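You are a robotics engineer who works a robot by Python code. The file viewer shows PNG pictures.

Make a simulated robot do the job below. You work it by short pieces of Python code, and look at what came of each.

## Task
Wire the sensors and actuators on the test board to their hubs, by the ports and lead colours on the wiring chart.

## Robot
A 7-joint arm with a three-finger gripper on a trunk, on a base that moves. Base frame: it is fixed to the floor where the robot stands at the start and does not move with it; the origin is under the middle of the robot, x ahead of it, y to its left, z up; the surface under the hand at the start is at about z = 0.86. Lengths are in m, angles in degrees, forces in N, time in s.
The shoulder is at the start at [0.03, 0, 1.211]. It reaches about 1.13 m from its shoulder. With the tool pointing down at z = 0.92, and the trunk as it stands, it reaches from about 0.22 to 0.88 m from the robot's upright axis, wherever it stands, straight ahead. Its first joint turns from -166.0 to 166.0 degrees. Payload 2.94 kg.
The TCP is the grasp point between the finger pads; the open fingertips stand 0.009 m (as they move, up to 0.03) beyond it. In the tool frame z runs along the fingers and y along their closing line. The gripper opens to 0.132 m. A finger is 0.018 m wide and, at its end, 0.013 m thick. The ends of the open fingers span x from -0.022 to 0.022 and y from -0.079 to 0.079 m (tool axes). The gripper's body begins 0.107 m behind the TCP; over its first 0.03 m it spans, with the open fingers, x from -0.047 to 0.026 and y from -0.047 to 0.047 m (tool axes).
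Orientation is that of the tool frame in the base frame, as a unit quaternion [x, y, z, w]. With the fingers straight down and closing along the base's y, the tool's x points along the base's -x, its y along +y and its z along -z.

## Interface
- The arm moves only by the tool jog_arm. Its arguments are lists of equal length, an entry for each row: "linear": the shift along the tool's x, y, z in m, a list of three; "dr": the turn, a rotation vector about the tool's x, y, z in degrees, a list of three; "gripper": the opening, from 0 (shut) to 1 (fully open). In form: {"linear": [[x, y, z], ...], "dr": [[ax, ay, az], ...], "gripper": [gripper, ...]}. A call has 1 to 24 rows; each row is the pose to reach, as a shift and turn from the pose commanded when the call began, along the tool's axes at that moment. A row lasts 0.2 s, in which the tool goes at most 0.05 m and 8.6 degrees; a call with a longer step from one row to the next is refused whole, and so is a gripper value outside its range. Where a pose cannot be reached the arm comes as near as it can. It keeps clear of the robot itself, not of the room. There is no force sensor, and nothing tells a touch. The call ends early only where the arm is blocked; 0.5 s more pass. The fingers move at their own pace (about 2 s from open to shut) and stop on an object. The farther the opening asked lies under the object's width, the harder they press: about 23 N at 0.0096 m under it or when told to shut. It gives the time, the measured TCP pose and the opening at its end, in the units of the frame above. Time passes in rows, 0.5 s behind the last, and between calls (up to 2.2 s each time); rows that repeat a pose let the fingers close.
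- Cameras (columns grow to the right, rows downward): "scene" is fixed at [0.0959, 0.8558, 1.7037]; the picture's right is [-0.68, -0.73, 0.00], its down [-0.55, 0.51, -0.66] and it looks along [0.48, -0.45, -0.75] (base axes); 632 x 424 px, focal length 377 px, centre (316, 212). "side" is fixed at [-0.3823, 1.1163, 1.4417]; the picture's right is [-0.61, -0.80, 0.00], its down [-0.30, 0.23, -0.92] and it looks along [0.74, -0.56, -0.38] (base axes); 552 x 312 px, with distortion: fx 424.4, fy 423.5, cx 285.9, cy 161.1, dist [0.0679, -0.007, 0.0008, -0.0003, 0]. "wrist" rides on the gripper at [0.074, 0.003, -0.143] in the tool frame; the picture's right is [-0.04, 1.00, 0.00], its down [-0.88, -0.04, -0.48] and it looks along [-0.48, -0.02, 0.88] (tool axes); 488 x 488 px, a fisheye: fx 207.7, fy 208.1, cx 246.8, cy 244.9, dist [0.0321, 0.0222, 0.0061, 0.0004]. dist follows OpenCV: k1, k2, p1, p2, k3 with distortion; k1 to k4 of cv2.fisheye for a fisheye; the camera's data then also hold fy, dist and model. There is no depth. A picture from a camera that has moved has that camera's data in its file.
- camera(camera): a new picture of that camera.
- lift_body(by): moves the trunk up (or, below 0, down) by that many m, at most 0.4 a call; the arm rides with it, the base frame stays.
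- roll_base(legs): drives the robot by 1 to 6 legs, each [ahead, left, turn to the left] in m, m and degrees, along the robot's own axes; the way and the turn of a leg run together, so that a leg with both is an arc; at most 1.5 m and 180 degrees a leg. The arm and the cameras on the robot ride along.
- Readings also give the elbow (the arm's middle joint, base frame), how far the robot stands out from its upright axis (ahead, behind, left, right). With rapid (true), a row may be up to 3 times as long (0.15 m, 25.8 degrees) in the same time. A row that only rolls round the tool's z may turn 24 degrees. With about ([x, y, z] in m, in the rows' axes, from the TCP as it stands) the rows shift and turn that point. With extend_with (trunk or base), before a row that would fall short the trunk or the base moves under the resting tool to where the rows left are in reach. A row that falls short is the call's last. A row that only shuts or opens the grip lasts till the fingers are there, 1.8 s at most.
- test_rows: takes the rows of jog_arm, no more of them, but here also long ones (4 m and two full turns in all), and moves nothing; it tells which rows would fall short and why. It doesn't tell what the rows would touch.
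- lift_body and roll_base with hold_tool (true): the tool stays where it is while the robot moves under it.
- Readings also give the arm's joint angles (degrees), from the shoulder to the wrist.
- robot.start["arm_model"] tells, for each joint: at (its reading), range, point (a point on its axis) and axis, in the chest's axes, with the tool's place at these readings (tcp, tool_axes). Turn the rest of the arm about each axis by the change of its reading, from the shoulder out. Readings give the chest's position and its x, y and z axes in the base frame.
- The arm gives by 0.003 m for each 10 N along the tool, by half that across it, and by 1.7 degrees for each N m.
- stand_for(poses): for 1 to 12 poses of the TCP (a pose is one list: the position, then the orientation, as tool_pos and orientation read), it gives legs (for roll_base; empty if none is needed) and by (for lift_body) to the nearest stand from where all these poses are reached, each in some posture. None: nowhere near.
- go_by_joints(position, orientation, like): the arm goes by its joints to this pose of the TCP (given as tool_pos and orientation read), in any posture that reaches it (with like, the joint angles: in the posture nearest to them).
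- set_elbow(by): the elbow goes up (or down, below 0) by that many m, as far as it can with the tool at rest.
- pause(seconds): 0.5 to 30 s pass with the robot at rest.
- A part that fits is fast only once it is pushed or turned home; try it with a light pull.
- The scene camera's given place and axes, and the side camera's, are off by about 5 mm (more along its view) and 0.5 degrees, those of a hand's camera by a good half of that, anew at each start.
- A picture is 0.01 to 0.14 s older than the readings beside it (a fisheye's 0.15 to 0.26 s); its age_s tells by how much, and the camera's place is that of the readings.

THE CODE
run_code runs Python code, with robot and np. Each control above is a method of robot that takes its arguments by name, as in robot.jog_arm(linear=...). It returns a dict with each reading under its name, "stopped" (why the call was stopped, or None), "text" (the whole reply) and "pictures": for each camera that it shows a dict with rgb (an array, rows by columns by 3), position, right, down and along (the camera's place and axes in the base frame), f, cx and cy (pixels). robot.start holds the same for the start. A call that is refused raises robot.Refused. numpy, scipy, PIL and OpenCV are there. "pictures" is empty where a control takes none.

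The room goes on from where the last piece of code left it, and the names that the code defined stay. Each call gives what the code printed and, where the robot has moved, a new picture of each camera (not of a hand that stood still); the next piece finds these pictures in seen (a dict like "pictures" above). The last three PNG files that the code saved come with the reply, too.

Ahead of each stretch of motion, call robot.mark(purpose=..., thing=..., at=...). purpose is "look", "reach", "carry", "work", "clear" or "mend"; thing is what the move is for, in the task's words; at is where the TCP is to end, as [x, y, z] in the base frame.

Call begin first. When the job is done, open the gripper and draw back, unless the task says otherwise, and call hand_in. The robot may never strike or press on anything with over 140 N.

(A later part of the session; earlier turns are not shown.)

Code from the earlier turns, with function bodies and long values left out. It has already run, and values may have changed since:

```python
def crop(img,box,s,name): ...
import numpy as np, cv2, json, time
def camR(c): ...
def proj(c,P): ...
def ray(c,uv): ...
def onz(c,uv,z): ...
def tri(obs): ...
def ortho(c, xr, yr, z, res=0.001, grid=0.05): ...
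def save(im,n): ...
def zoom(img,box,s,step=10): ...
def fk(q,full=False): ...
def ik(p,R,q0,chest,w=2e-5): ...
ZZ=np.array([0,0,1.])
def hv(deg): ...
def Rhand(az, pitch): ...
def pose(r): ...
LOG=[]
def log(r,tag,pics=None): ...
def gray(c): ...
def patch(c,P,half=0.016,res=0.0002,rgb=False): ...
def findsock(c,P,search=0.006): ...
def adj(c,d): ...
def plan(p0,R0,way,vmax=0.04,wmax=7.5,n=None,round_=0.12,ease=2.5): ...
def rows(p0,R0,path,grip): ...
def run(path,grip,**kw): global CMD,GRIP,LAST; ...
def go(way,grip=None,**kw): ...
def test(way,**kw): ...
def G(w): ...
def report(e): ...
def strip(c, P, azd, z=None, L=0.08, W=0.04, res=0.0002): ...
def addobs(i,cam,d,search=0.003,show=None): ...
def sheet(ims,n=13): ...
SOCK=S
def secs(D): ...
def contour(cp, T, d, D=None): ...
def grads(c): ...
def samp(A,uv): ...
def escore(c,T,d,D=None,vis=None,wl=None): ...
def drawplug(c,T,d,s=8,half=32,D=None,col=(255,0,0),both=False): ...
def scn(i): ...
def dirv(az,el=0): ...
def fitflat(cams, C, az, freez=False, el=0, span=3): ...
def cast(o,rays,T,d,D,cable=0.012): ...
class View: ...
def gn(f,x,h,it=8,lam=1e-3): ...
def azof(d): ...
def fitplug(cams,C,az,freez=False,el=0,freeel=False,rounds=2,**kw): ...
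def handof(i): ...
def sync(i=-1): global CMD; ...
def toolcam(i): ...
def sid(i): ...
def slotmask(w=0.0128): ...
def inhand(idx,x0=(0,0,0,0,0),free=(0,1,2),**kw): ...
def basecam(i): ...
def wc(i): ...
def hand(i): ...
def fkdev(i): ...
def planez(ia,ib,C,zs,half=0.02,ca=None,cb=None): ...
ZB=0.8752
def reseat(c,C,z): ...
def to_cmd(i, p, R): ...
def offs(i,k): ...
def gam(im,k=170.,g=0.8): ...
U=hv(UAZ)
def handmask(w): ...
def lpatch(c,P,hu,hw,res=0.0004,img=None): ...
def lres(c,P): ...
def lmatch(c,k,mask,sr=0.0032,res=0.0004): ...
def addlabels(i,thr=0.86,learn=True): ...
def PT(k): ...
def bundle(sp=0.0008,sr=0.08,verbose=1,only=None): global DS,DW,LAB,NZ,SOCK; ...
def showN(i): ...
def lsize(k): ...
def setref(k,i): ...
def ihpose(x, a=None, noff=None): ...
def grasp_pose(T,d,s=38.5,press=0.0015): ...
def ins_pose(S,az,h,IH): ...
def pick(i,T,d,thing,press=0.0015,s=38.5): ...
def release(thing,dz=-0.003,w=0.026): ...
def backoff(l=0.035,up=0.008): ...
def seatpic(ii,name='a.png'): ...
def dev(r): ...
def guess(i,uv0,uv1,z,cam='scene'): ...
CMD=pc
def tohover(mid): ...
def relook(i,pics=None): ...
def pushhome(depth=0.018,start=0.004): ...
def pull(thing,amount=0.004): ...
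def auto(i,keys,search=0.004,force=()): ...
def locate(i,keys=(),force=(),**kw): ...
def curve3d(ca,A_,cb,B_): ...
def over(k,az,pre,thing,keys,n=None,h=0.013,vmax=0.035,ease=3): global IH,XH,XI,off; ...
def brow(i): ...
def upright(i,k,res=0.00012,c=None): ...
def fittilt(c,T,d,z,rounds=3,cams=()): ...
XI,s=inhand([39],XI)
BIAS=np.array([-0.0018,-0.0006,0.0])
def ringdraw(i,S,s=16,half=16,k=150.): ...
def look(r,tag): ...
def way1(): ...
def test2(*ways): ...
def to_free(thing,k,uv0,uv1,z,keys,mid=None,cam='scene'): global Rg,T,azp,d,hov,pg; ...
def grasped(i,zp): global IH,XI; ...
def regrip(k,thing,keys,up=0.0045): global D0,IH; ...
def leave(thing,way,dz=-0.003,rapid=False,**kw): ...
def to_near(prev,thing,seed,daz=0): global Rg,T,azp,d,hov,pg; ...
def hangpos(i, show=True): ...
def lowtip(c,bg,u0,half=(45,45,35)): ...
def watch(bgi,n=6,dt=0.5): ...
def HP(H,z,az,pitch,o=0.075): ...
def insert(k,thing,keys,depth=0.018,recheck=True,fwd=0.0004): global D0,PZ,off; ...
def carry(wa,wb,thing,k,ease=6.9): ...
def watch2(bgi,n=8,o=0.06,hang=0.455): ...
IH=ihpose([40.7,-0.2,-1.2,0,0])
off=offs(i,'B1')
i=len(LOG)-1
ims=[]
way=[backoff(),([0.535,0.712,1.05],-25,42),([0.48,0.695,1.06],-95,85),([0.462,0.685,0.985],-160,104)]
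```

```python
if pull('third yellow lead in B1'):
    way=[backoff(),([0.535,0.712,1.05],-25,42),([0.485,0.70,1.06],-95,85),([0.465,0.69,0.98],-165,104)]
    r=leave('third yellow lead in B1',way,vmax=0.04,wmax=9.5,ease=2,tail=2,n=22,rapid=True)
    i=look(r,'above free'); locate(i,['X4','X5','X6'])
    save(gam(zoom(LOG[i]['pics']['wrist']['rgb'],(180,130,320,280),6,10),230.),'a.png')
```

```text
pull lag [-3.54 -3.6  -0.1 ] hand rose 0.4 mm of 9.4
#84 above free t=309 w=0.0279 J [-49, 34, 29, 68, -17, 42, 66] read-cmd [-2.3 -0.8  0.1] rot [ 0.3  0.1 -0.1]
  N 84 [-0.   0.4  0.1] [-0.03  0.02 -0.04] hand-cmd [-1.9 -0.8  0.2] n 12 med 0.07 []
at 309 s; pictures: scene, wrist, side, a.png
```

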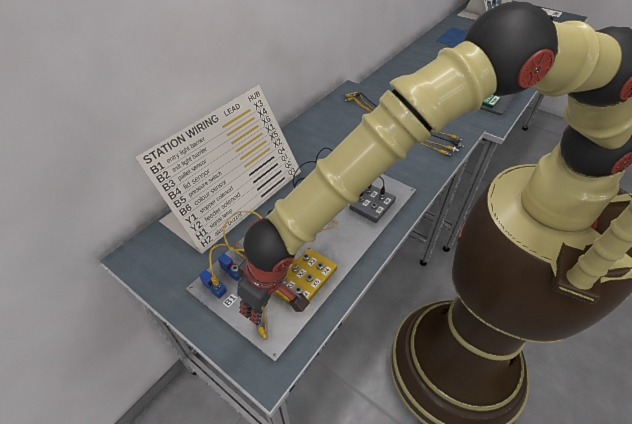

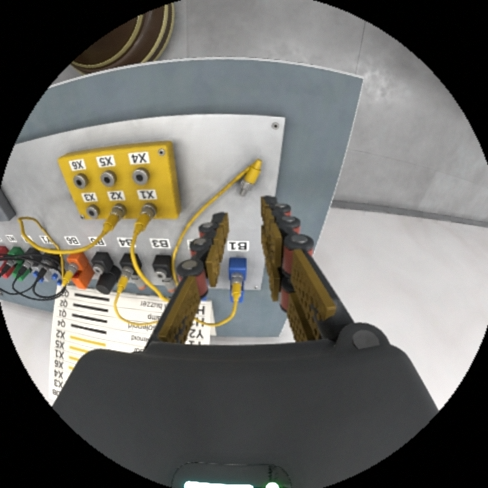

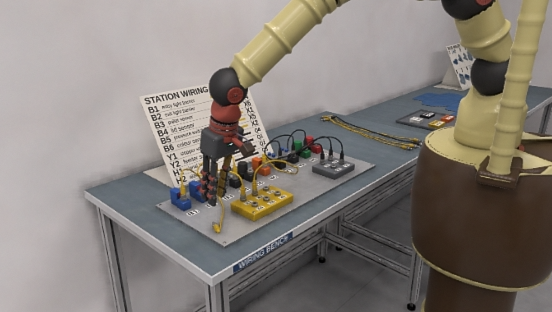

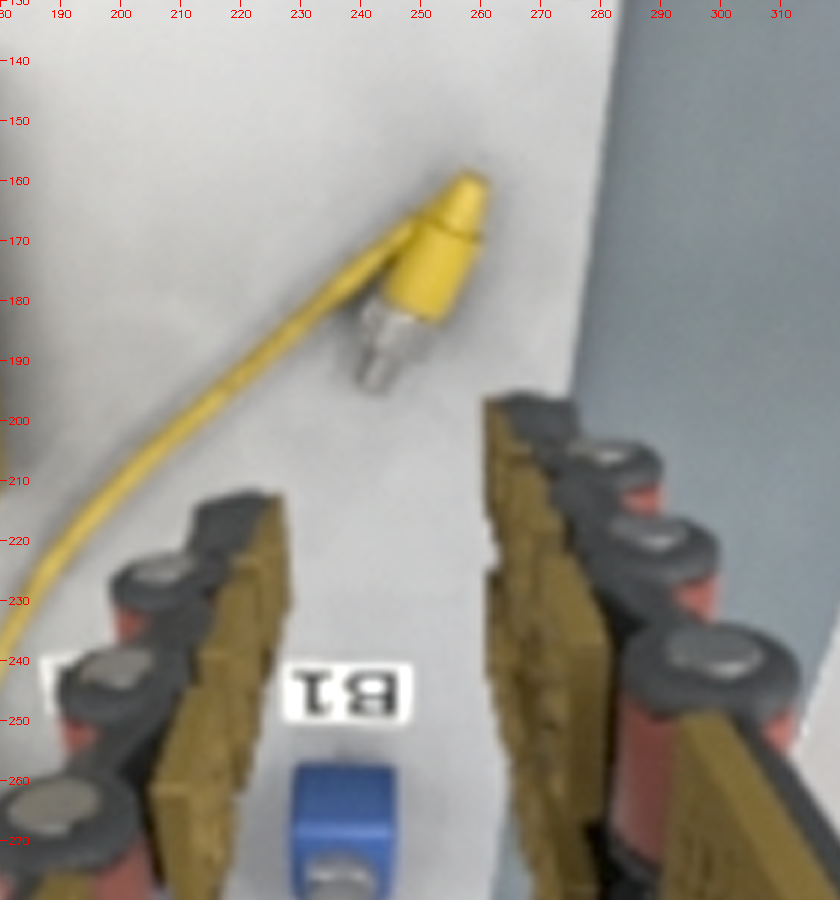

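```python
T,d=guess(i,(242,194),(258.5,159),ZB,'wrist')
T,d,s=fitplug([wc(i)],T-0.025*d,azof(d),margin=4,rounds=3); print(T,azof(d),s)
cab=onz(wc(i),np.array([[250,166.5],[240,175],[230,184],[220,192],[210,201],[200,210],[190,222],[182,235]],float),0.8715)
n=np.cross(ZZ,d)
for c in cab: print(c.round(4),'s %.1f lat %.1f'%((T-c)@d*1e3,(c-T)@n*1e3))
save(ortho(wc(i),(0.38,0.68),(0.56,0.78),0.872,0.0003),'a.png')
save(drawplug(wc(i),T,d,8,28,both=True),'b.png')
```

```text
plug [0.4855 0.6908 0.8752] -11.1 5.1
[0.4854 0.6904 0.8752] -11.683852935112638 5.223980460507455
[0.4496 0.6928 0.8715] s 35.6 lat -4.9
[0.4626 0.6838 0.8715] s 21.0 lat -11.0
[0.4767 0.6744 0.8715] s 5.3 lat -17.4
[0.49   0.6642 0.8715] s -9.8 lat -24.7
[0.5053 0.6535 0.8715] s -27.0 lat -32.1
[0.5216 0.6419 0.8715] s -45.3 lat -40.1
[0.5442 0.6295 0.8715] s -69.9 lat -47.7
[0.5706 0.6185 0.8715] s -98.0 lat -53.1
at 309 s; pictures: a.png, b.png
```

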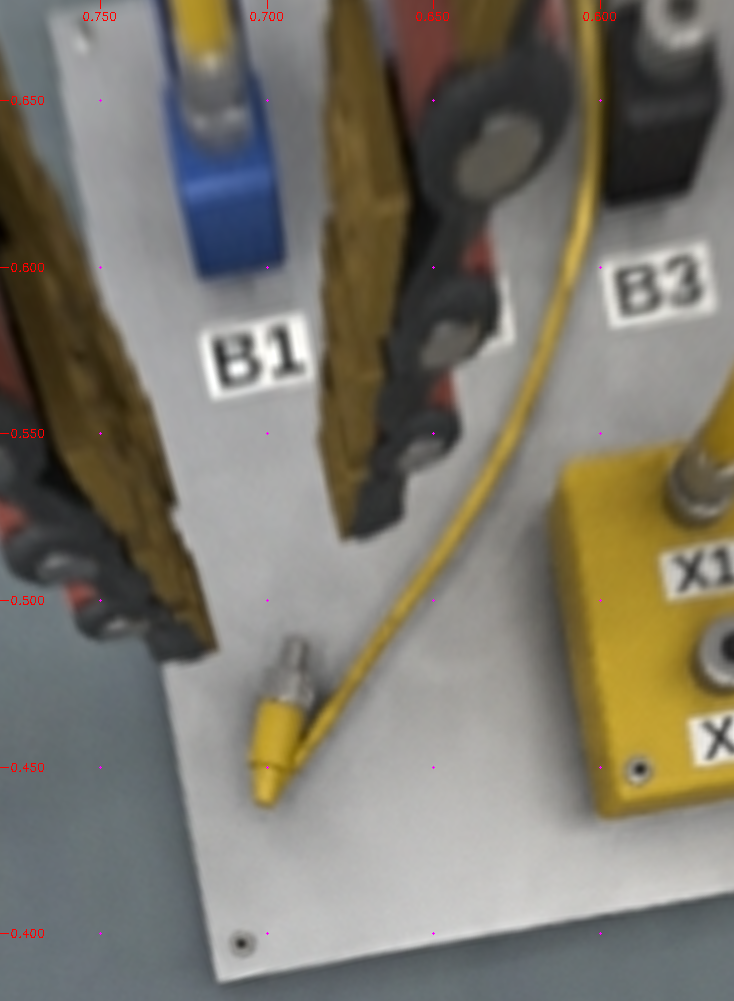

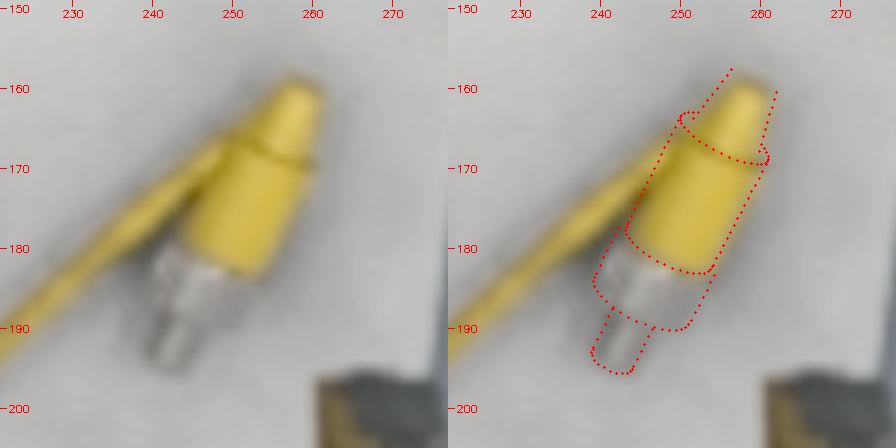

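```python
curve3d(scn(83),[(294,252),(297,245),(304,238),(314,232),(326,228),(336,223)],sid(77),[(254,185),(254,176),(256,168),(262,163),(272,161),(284,162),(293,166),(297,171),(295,174)])
pg,Rg=grasp_pose(T,d,s=40.0,press=0.0004); pg,Rg=to_cmd(i,pg,Rg)
robot.mark(purpose='reach',thing='third yellow lead, free plug',at=pg.tolist())
way=[(pg+[0,0,0.035],Rg)]
print(test2(way))
r=go(way,G(0.028),vmax=0.025,ease=1.5,tail=2)
i=look(r,'hover free'); locate(i,['X4','X5','X6'])
T,d,s=fitplug([wc(i)],T-0.025*d,azof(d),margin=4,rounds=4); print(T,round(azof(d),1),round(s,1))
save(drawplug(wc(i),T,d,8,28,both=True),'a.png')
```

```text
(294, 252) [[0.524, 0.535, 0.963]]
(297, 245) [[0.524, 0.525, 0.982]]
(304, 238) [[0.524, 0.502, 0.989]]
(314, 232) [[0.523, 0.47, 0.985]]
(326, 228) [[0.519, 0.433, 0.974]]
(336, 223) [[0.536, 0.379, 0.934], [0.548, 0.366, 0.913]]
ik worst 0.0000 min [-52.  35.  28.  61. -21.  42.  67.] max [-49.  42.  29.  67. -17.  49.  97.] step [ 1.  4.  0.  3.  2.  3. 14.]
True
#85 hover free t=310 w=0.0279 J [-52, 41, 29, 62, -21, 49, 98] read-cmd [-2.3 -0.9  0.3] rot [ 0.2  0.2 -0.1]
  N 85 [0.1 0.9 1.3] [ 0.02 -0.08  0.09] hand-cmd [-0.7 -0.9  0. ] n 9 med 0.07 []
[0.4862 0.6914 0.8752] -10.5 5.2
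at 310 s; pictures: scene, wrist, side, a.png
```

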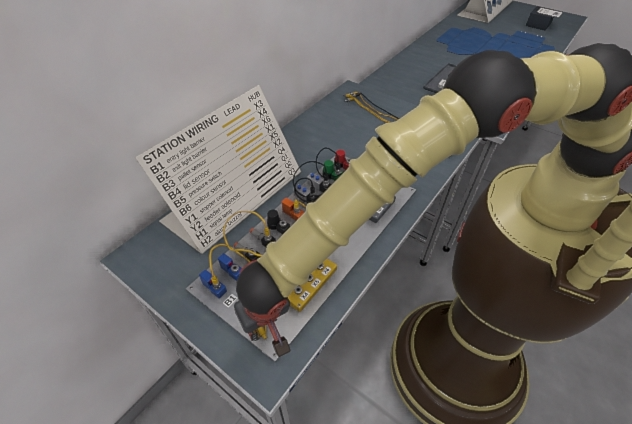

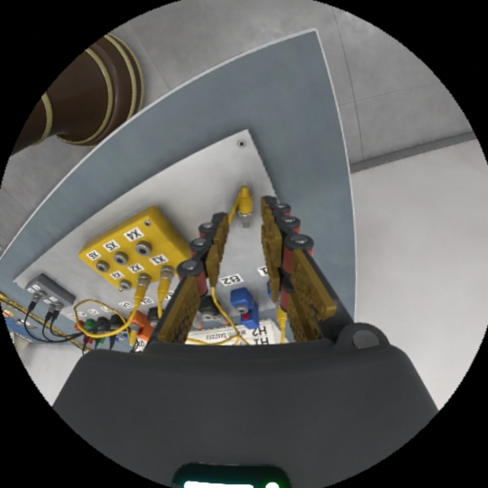

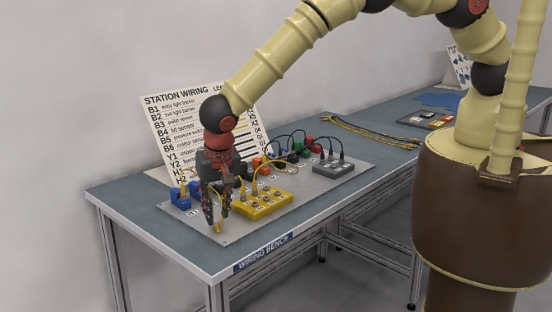

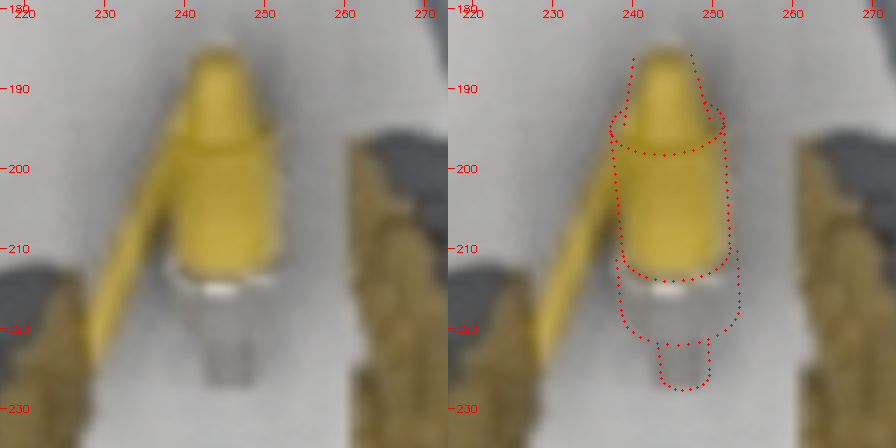

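```python
r=pick(i,T,d,'third yellow lead, free plug',s=40.0,press=0.0005)
i=look(r,'closed'); print(grasped(i,ZB))
save(gam(zoom(LOG[i]['pics']['wrist']['rgb'],(205,185,285,275),10,10),200.),'a.png')
```

```text
#86 closed t=312 w=0.0122 J [-52, 44, 30, 60, -22, 46, 98] read-cmd [-1.7 -1.6  0.6] rot [0.1 0.  0. ]
in hand [42.94 -0.05 -3.4   0.    0.  ] 4.3 low corner z 0.8667 tip z-plane 0.1 mm
False
at 312 s; pictures: scene, wrist, side, g.png, a.png
```

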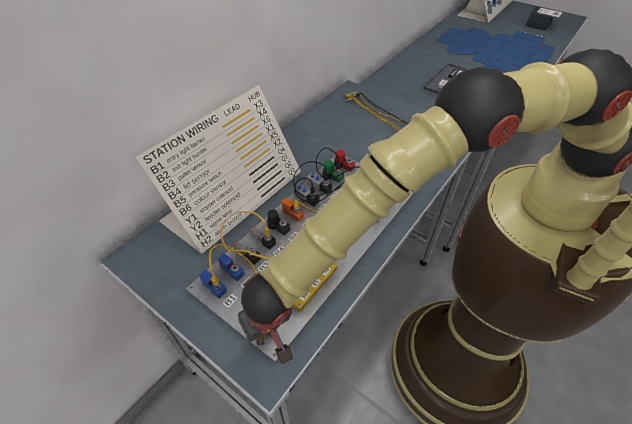

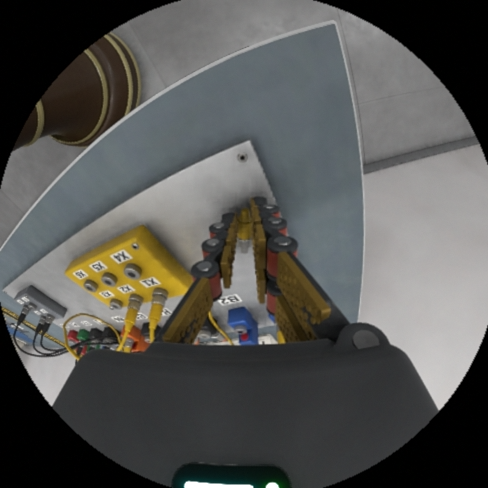

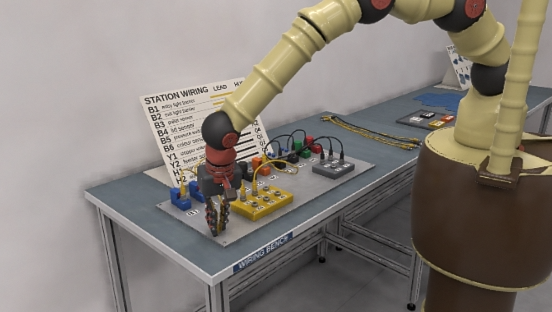

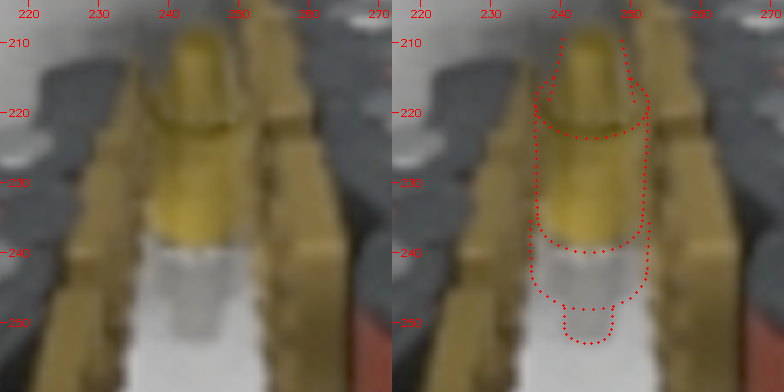

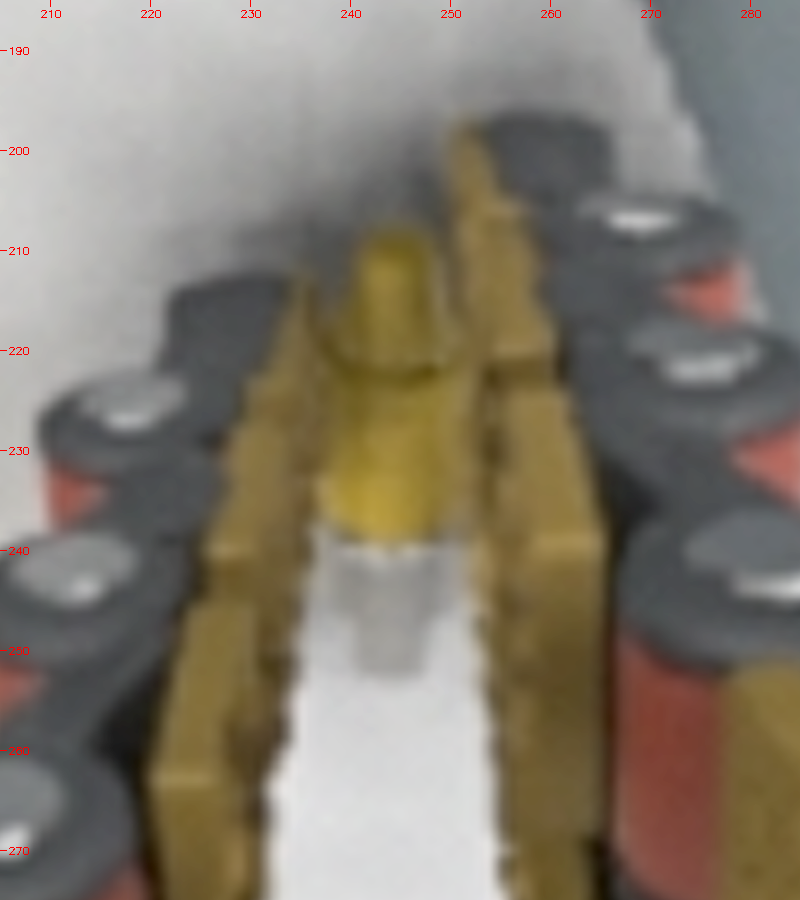

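```python
p,R=CMD; pn=p+d*0.0033+np.array([0,0,0.0005])
robot.mark(purpose='mend',thing='third yellow lead, free plug, grip anew',at=pn.tolist())
r=run([(p,R),(p+[0,0,0.001],R),(pn,R),(pn,R)],[G(0.020),G(0.020),G(0.020),0.0])
i=look(r,'closed'); print(grasped(i,ZB))
save(gam(zoom(LOG[i]['pics']['wrist']['rgb'],(205,185,285,275),10,10),200.),'a.png')
```

```text
#87 closed t=314 w=0.0127 J [-52, 44, 30, 60, -22, 46, 98] read-cmd [-1.5 -1.7  0.7] rot [ 0.4  0.1 -0. ]
in hand [38.24 -0.11 -0.63  0.    0.  ] 4.5 low corner z 0.8674 tip z-plane 0.6 mm
True
at 314 s; pictures: scene, wrist, side, g.png, a.png
```

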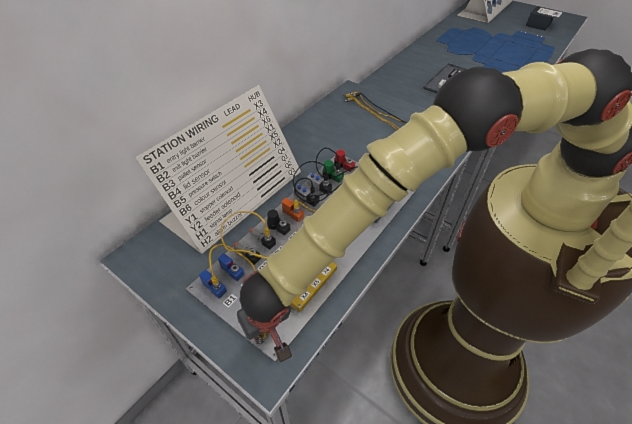

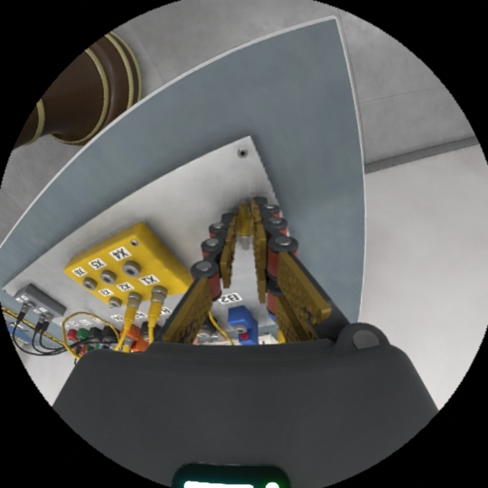

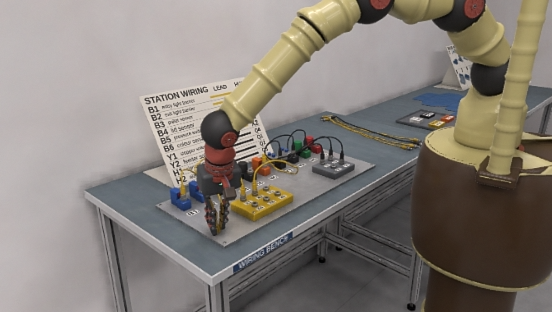

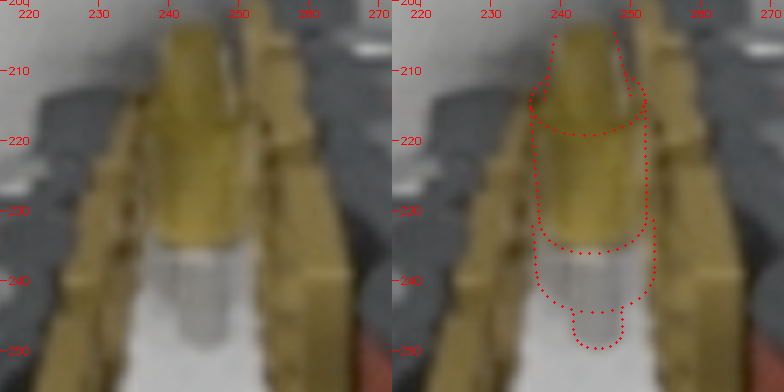

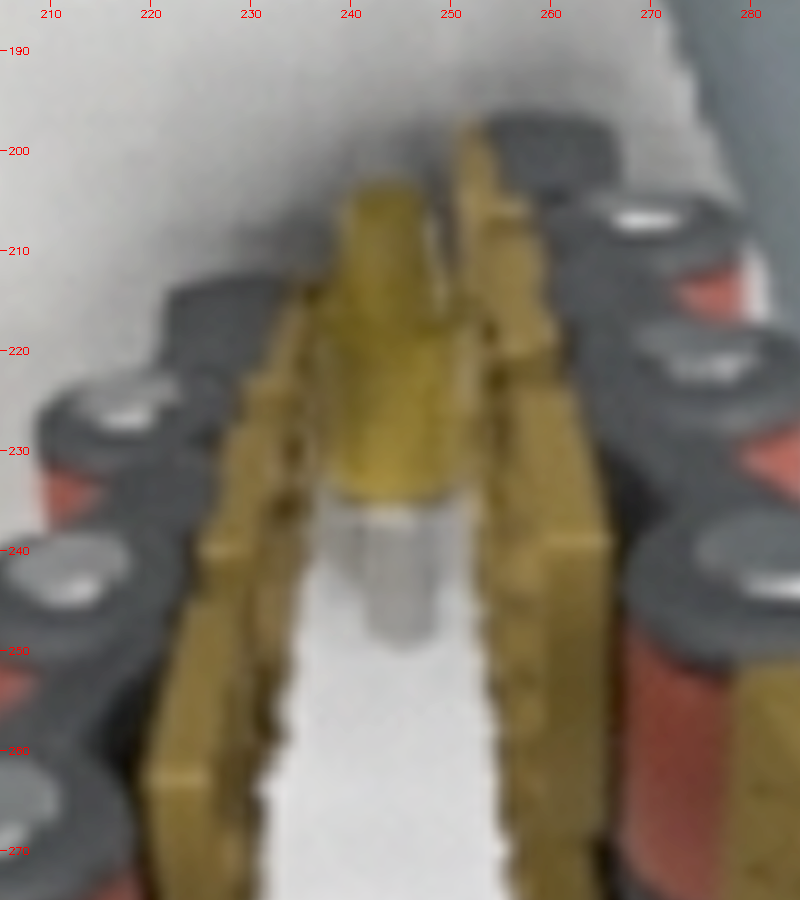

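```python
p0=CMD[0]; az0=azof(CMD[1][:,0])-360; print(p0,az0)
w1=[(p0+[0,0,0.05],az0+4,106),([0.47,0.68,1.04],-120,98),([0.525,0.645,1.11],-55,65),([0.54,0.555,1.115],-12,34),([0.485,0.485,1.07],10,19)]
ph,Rh=ins_pose(SOCK['X3'],10,0.013,ihpose(XI*[1,1,0.5,0,0]))
w2=[(ph-U*0.028+[0,0,0.02],Rh),(ph,Rh)]
ok=test2(w1,w2); q=plan(*CMD,w1,vmax=0.035,wmax=10,ease=2,tail=2,n=24); print(len(plan(*CMD,w1,vmax=0.035,wmax=10,ease=2,tail=2)))
if ok:
    robot.mark(purpose='carry',thing='third yellow lead to X3',at=ph.tolist())
    r=run(q,0.0,rapid=True); i=look(r,'before X3'); locate(i,['X3','X6','B5'])
    x,s=inhand([i],XI); print(x.round(2),s)
    save(gam(zoom(LOG[i]['pics']['scene']['rgb'],(185,190,365,340),5,10),230.),'a.png')
    save(gam(zoom(LOG[i]['pics']['side']['rgb'],(160,110,340,230),5,10),230.),'b.png')
```

```text
[0.4503 0.6991 0.9015] -190.4682514637449
ik worst 0.0000 min [ -60.    9.   14.   55. -111.   42.  -55.] max [-44.  44.  56. 104.  -2.  81.  96.] step [ 3.  9. 10. 10. 20.  9. 20.]
26
#88 before X3 t=319 w=0.0127 J [-59, 9, 48, 105, -104, 66, -18] read-cmd [-2.2  0.1  0. ] rot [-0.1 -0.3  0.1]
  N 88 [0.5 0.5 0.4] [-0.09  0.02 -0.09] hand-cmd [-2.  -0.3 -0.4] n 11 med 0.10 []
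[39.65 -0.32  0.86  0.    0.  ] 5.316570230891448
at 319 s; pictures: scene, wrist, side, a.png, b.png
```

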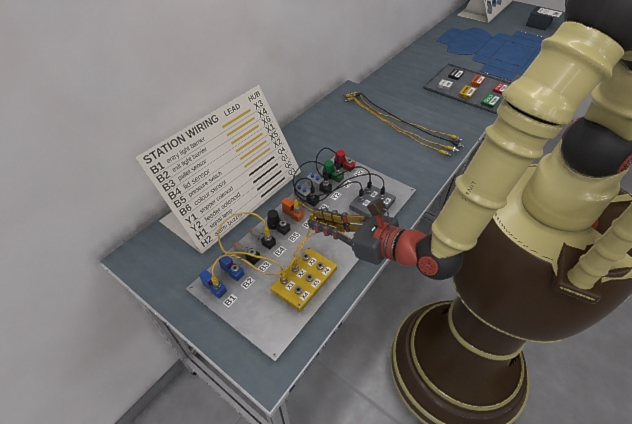

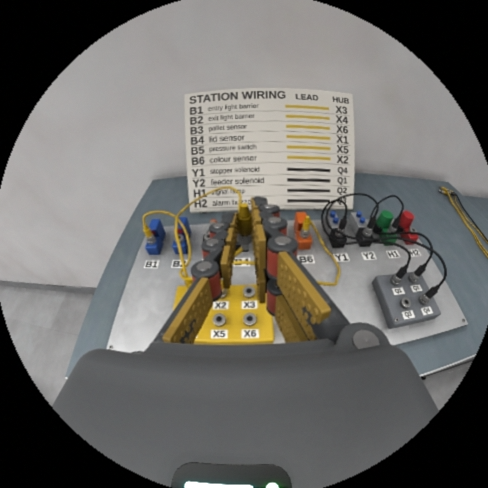

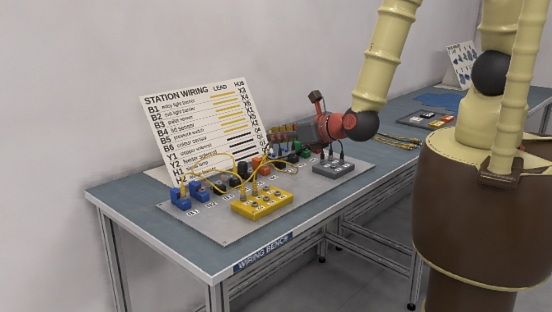

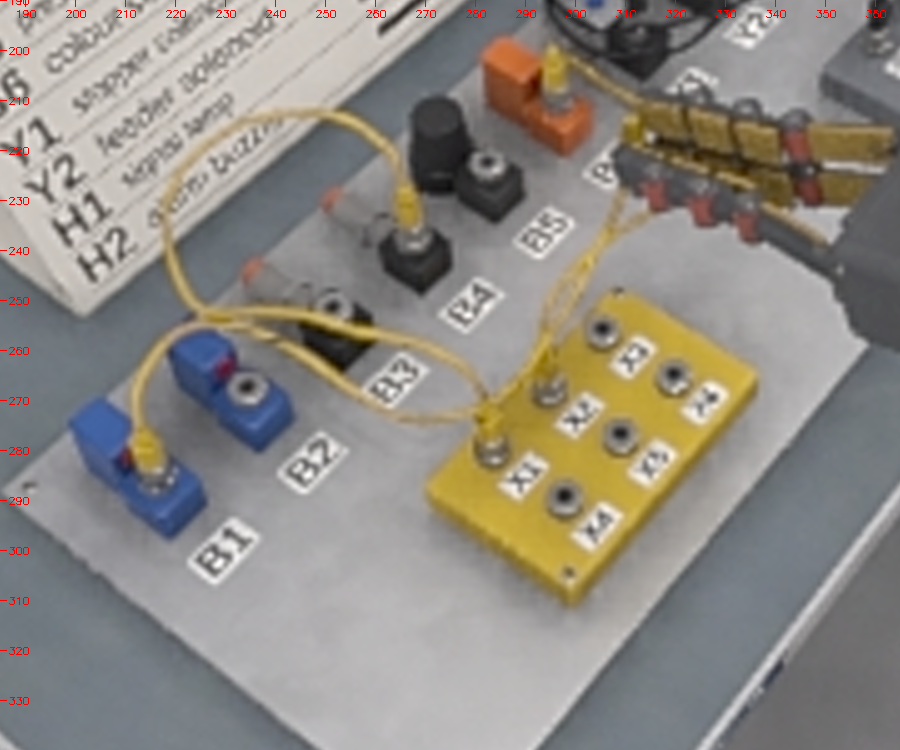

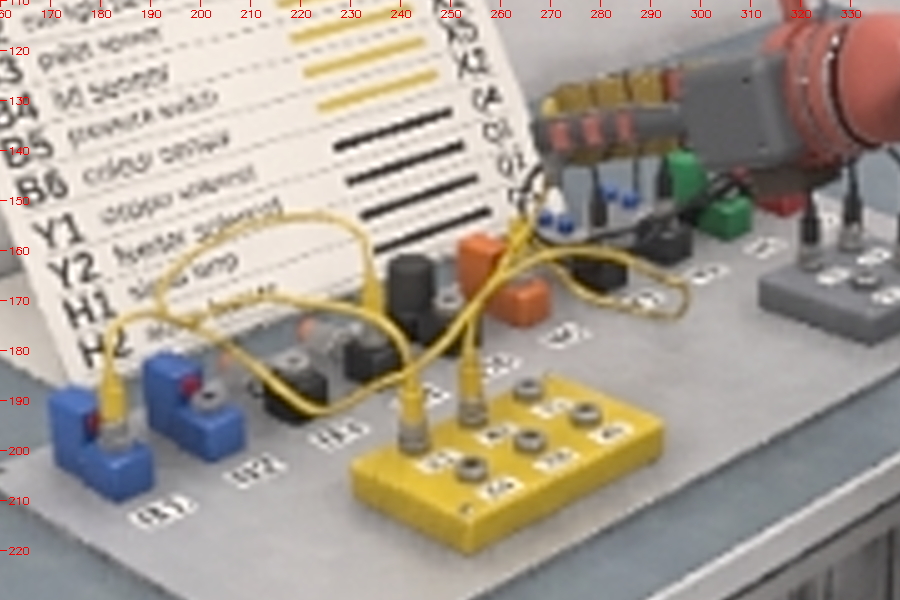

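```python
curve3d(scn(88),[(214,264),(222,255),(236,256),(250,263),(262,272),(275,274),(290,266),(300,246),(308,232)],sid(88),[(182,183),(183,175),(190,172),(200,175),(212,185),(223,192),(236,188),(248,179),(258,166),(266,148)])
def over2(k,az,pre,thing,keys,h=0.013,**kw):
    """pre: function of the hover pose giving the waypoints before it"""
    global off,XI,IH,XH
    ph,Rh=ins_pose(SOCK[k],az,h,ihpose(XI*[1,1,0.5,0,0])); ph=ph-BIAS
    way=pre(ph,Rh)+[(ph,Rh)]
    if not test2(way): print('NOT REACHABLE'); return None
    robot.mark(purpose='carry',thing=thing+' to '+k,at=ph.tolist())
    r=go(way,0.0,**kw)
    i=look(r,'over '+k)
    ims=locate(i,[k]+keys,force=[k])
    x,s=inhand([i],XI); print('in hand now',x.round(2),round(s,1),'at grip',XI.round(2))
    XH=x; IH=ihpose(x); off=offs(i,k)
    im=drawplug(toolcam(i),*IH,8,34,both=True); sh=sheet(ims[:10],10)
    save(np.vstack([im,np.pad(sh,((0,0),(0,im.shape[1]-sh.shape[1]),(0,0)))]),'a.png')
    return i
XI=np.array([39.0,-0.2,0.0,0,0])
i=over2('X3',10,lambda ph,Rh:[(ph-U*0.030+[0,0,0.06],Rh),(ph-U*0.026+[0,0,0.014],Rh)],'third yellow lead',['X6','X5','B5','B3'],vmax=0.018,ease=2,tail=3)
save(gam(zoom(LOG[i]['pics']['scene']['rgb'],(185,190,365,340),5,10),230.),'b.png')
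save(gam(zoom(LOG[i]['pics']['side']['rgb'],(160,130,340,240),5,10),230.),'c.png')
```

```text
(214, 264) [[0.619, 0.697, 0.973]]
(222, 255) [[0.634, 0.667, 0.965]]
(236, 256) [[0.624, 0.638, 0.942]]
(250, 263) [[0.603, 0.616, 0.912]]
(262, 272) [[0.56, 0.611, 0.915]]
(275, 274) [[0.521, 0.599, 0.938]]
(290, 266) [[0.497, 0.57, 0.969]]
(300, 246) [[0.509, 0.528, 0.995]]
(308, 232) []
ik worst 0.0000 min [ -60.   11.   48.   92. -112.   66.  -17.] max [ -56.   27.   54.  104. -105.   71.   -7.] step [2. 7. 4. 6. 3. 4. 6.]
#89 over X3 t=322 w=0.0127 J [-57, 25, 54, 93, -111, 71, -7] read-cmd [-1.8 -0.6  0.7] rot [ 0.  -0.3  0.1]
  N 89 [-1.4  0.7 -0.1] [ 0.   -0.18 -0.03] hand-cmd [-2.5  0.2  0.3] n 10 med 0.12 []
in hand now [38.13 -0.08 -0.73  0.    0.  ] 5.1 at grip [39.  -0.2  0.   0.   0. ]
tip - X3 (mm) [-0.86  0.92 14.05] axis [-0.006  0.01  -1.   ]
at 322 s; pictures: scene, wrist, side, a.png, b.png, c.png
```

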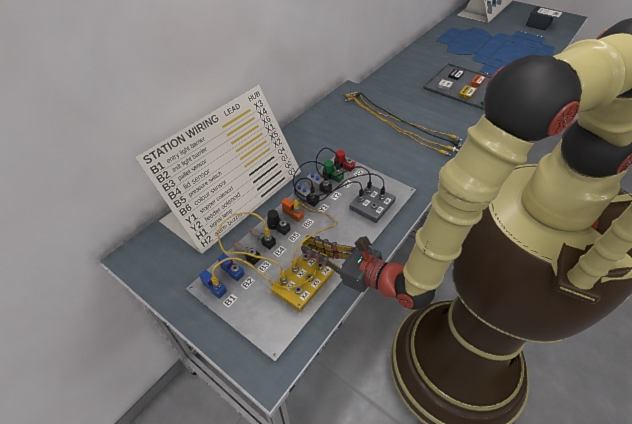

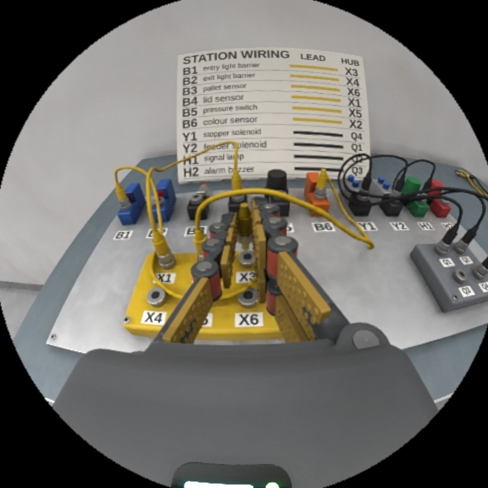

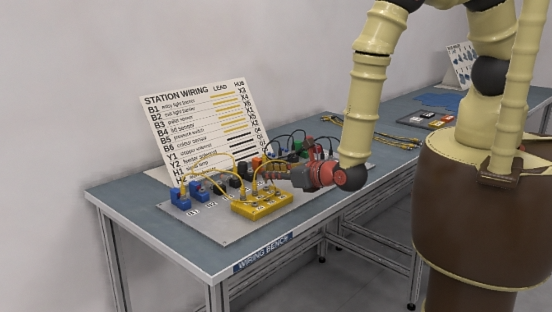

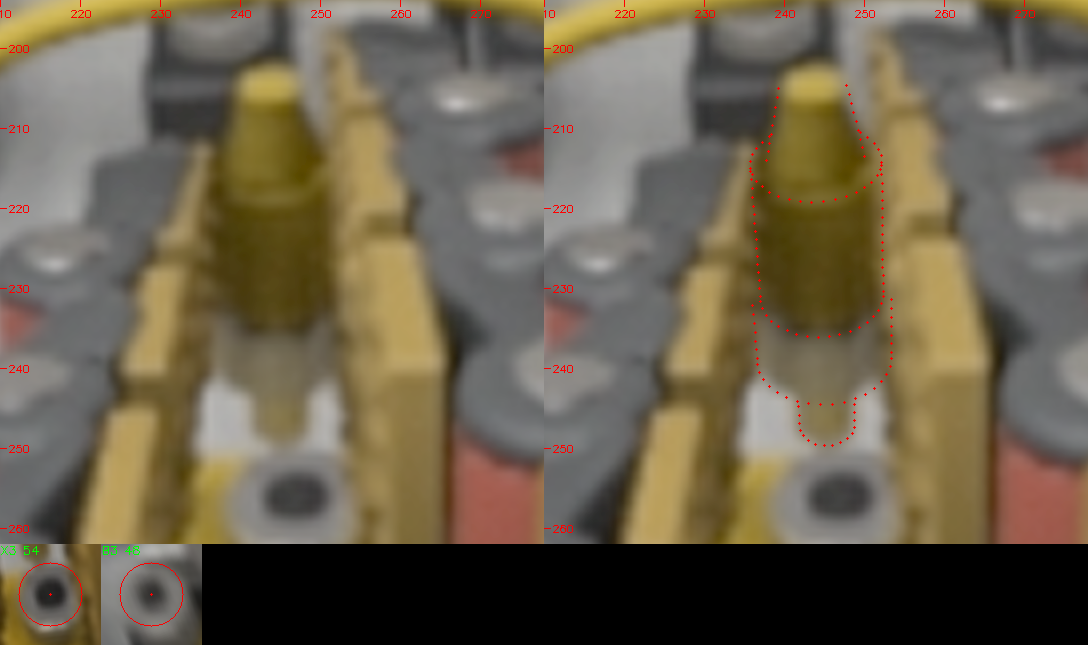

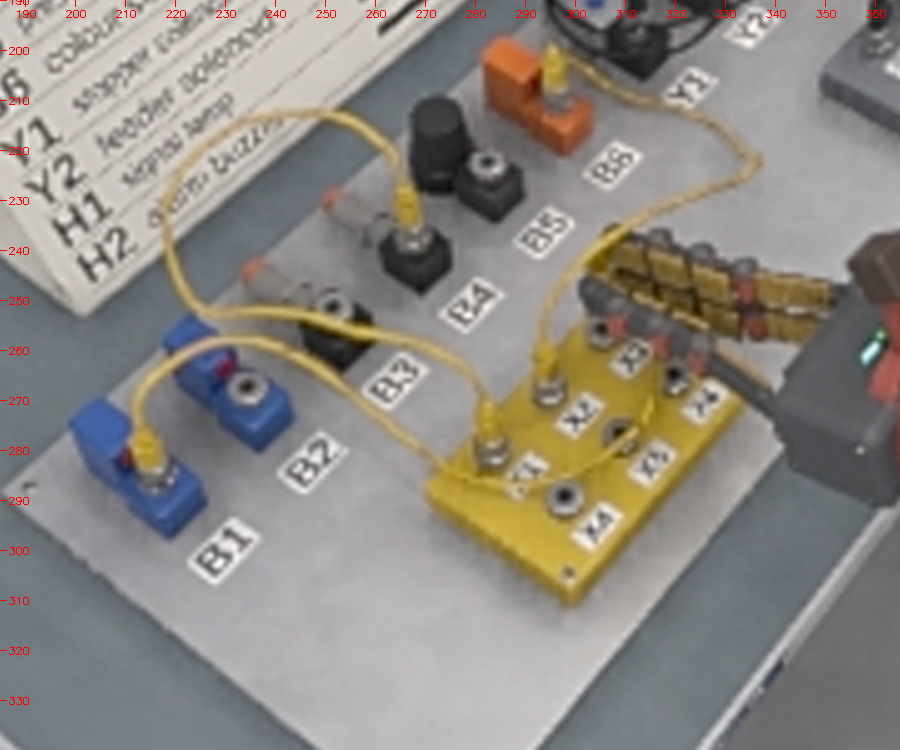

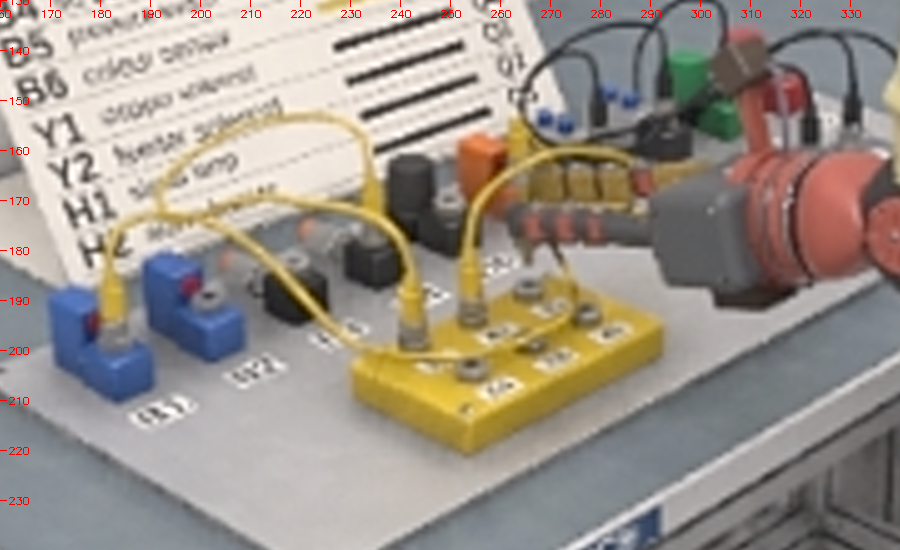

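```python
save(gam(zoom(LOG[i]['pics']['wrist']['rgb'],(130,190,300,340),6,10),200.),'a.png')
save(np.hstack([gam(zoom(LOG[i]['pics']['scene']['rgb'],(285,230,335,295),11,5),200.),gam(zoom(LOG[i]['pics']['side']['rgb'],(245,150,295,215),11,5),200.)]),'b.png')
curve3d(scn(i),[(316,266),(315,272),(311,278),(303,284),(292,287),(280,287),(272,282),(255,267)],sid(i),[(271,179),(274,186),(274,192),(268,197),(258,200),(246,201),(234,200),(226,195),(212,180),(200,173)])
```

```text
(316, 266) [[0.456, 0.527, 0.969], [0.486, 0.498, 0.907]]
(315, 272) [[0.473, 0.514, 0.911]]
(311, 278) [[0.466, 0.533, 0.912]]
(303, 284) [[0.467, 0.559, 0.913]]
(292, 287) [[0.479, 0.583, 0.912]]
(280, 287) [[0.5, 0.603, 0.91]]
(272, 282) [[0.526, 0.607, 0.905]]
(255, 267) [[0.579, 0.617, 0.922]]
at 322 s; pictures: a.png, b.png
```

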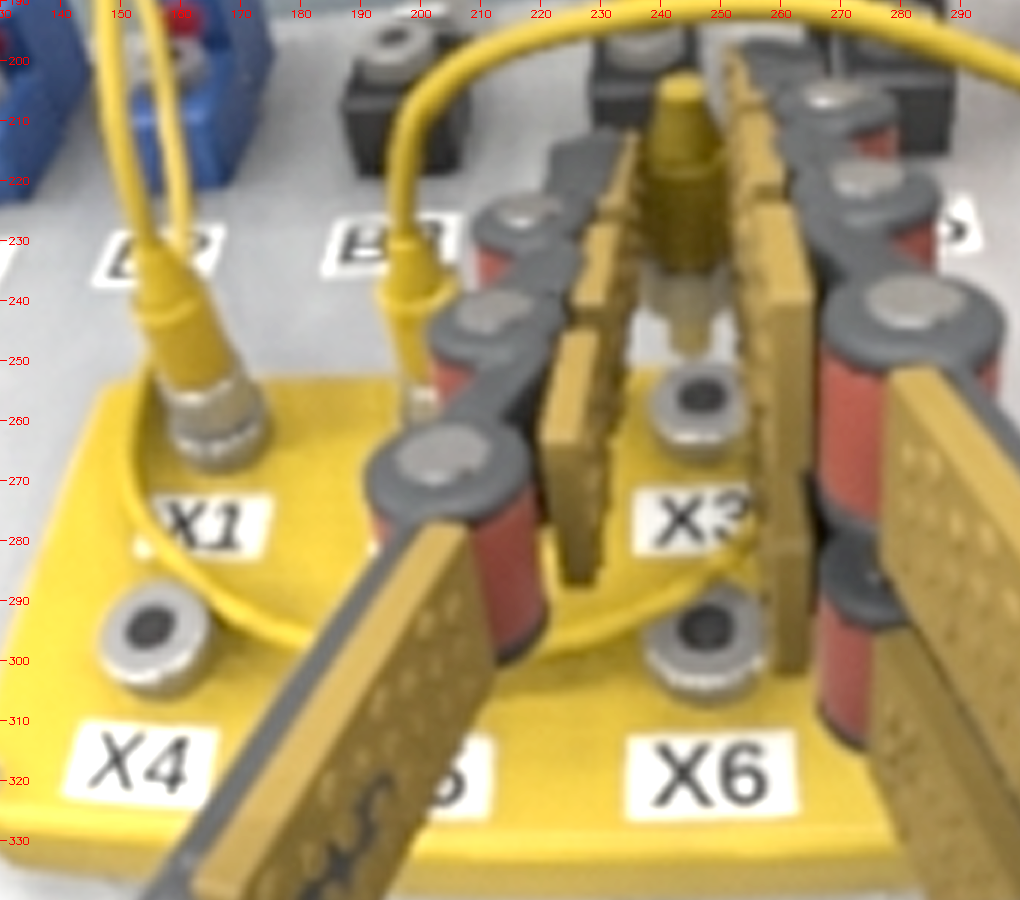

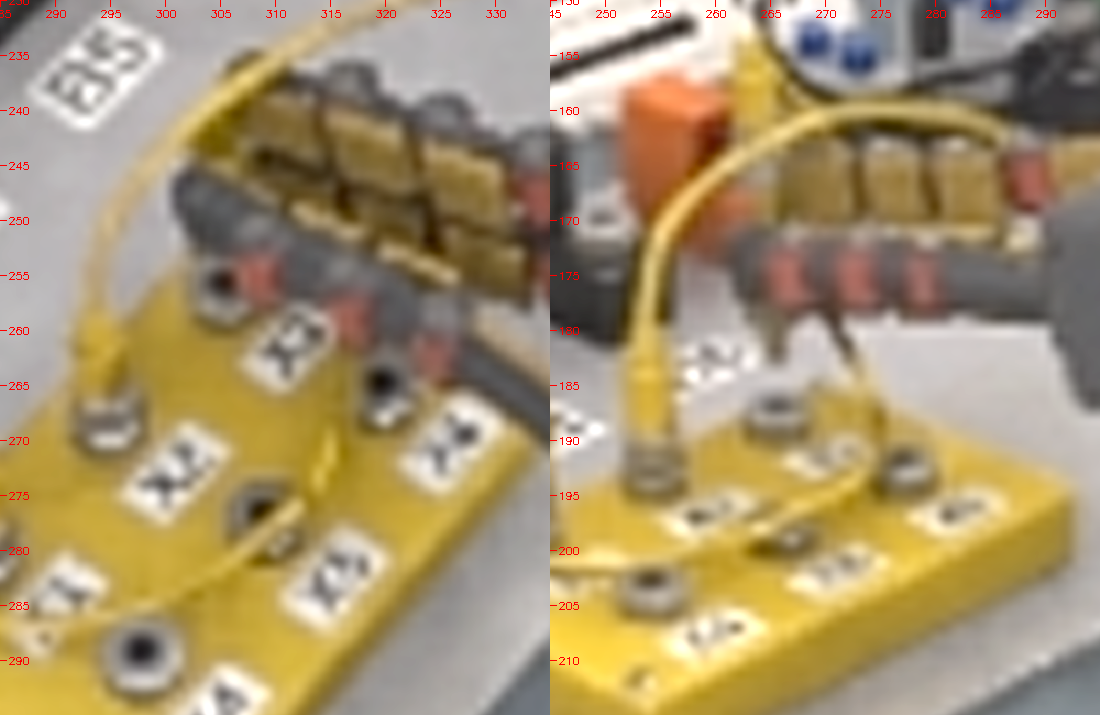

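```python
IH=ihpose([38.2,-0.1,-0.65,0,0]); off=offs(i,'X3')
print(insert('X3','third yellow lead',['B3']))
j=len(LOG)-1
save(gam(zoom(LOG[j]['pics']['wrist']['rgb'],(130,190,320,350),5,10),200.),'b.png')
save(gam(zoom(LOG[j]['pics']['scene']['rgb'],(185,190,365,340),5,10),230.),'c.png')
```

```text
tip - X3 (mm) [-0.86  0.91 13.97] axis [-0.006  0.009 -1.   ]
#90 low X3 t=323 w=0.0127 J [-57, 27, 55, 92, -112, 71, -6] read-cmd [-1.8 -0.8  0.3] rot [-0.  -0.3 -0. ]
tip - X3 (mm) [ 1.59 -1.2   3.68] axis [-0.005  0.009 -1.   ]
#91 entry X3 t=324 w=0.0127 J [-57, 28, 55, 91, -112, 72, -6] read-cmd [-2.5 -1.5  1.6] rot [-0.1  0.1 -0.1]
tip - X3 (mm) [ 0.79 -0.2  -2.36] axis [-0.    0.01 -1.  ]
entry lag [0.75 0.94 0.29] slip px -0.3
push lag [4.39 6.64 1.15]
#92 home X3 t=326 w=0.0124 J [-57, 30, 55, 89, -112, 73, -5] read-cmd [-2.6  0.6  6.8] rot [-0.   1.1  0.1]
  N 92 [ 0.4  0.  -0.2] [ 0.03 -0.07 -0.09] hand-cmd [-2.7 -0.   6.8] n 8 med 0.19 [('B3', 2.7), ('LQ3', 0.4)]
tip - X3 (mm) [  0.43   0.71 -10.73] axis [ 0.016  0.016 -1.   ]
slip px -0.9
True
at 326 s; pictures: scene, wrist, side, a.png, b.png, c.png
```

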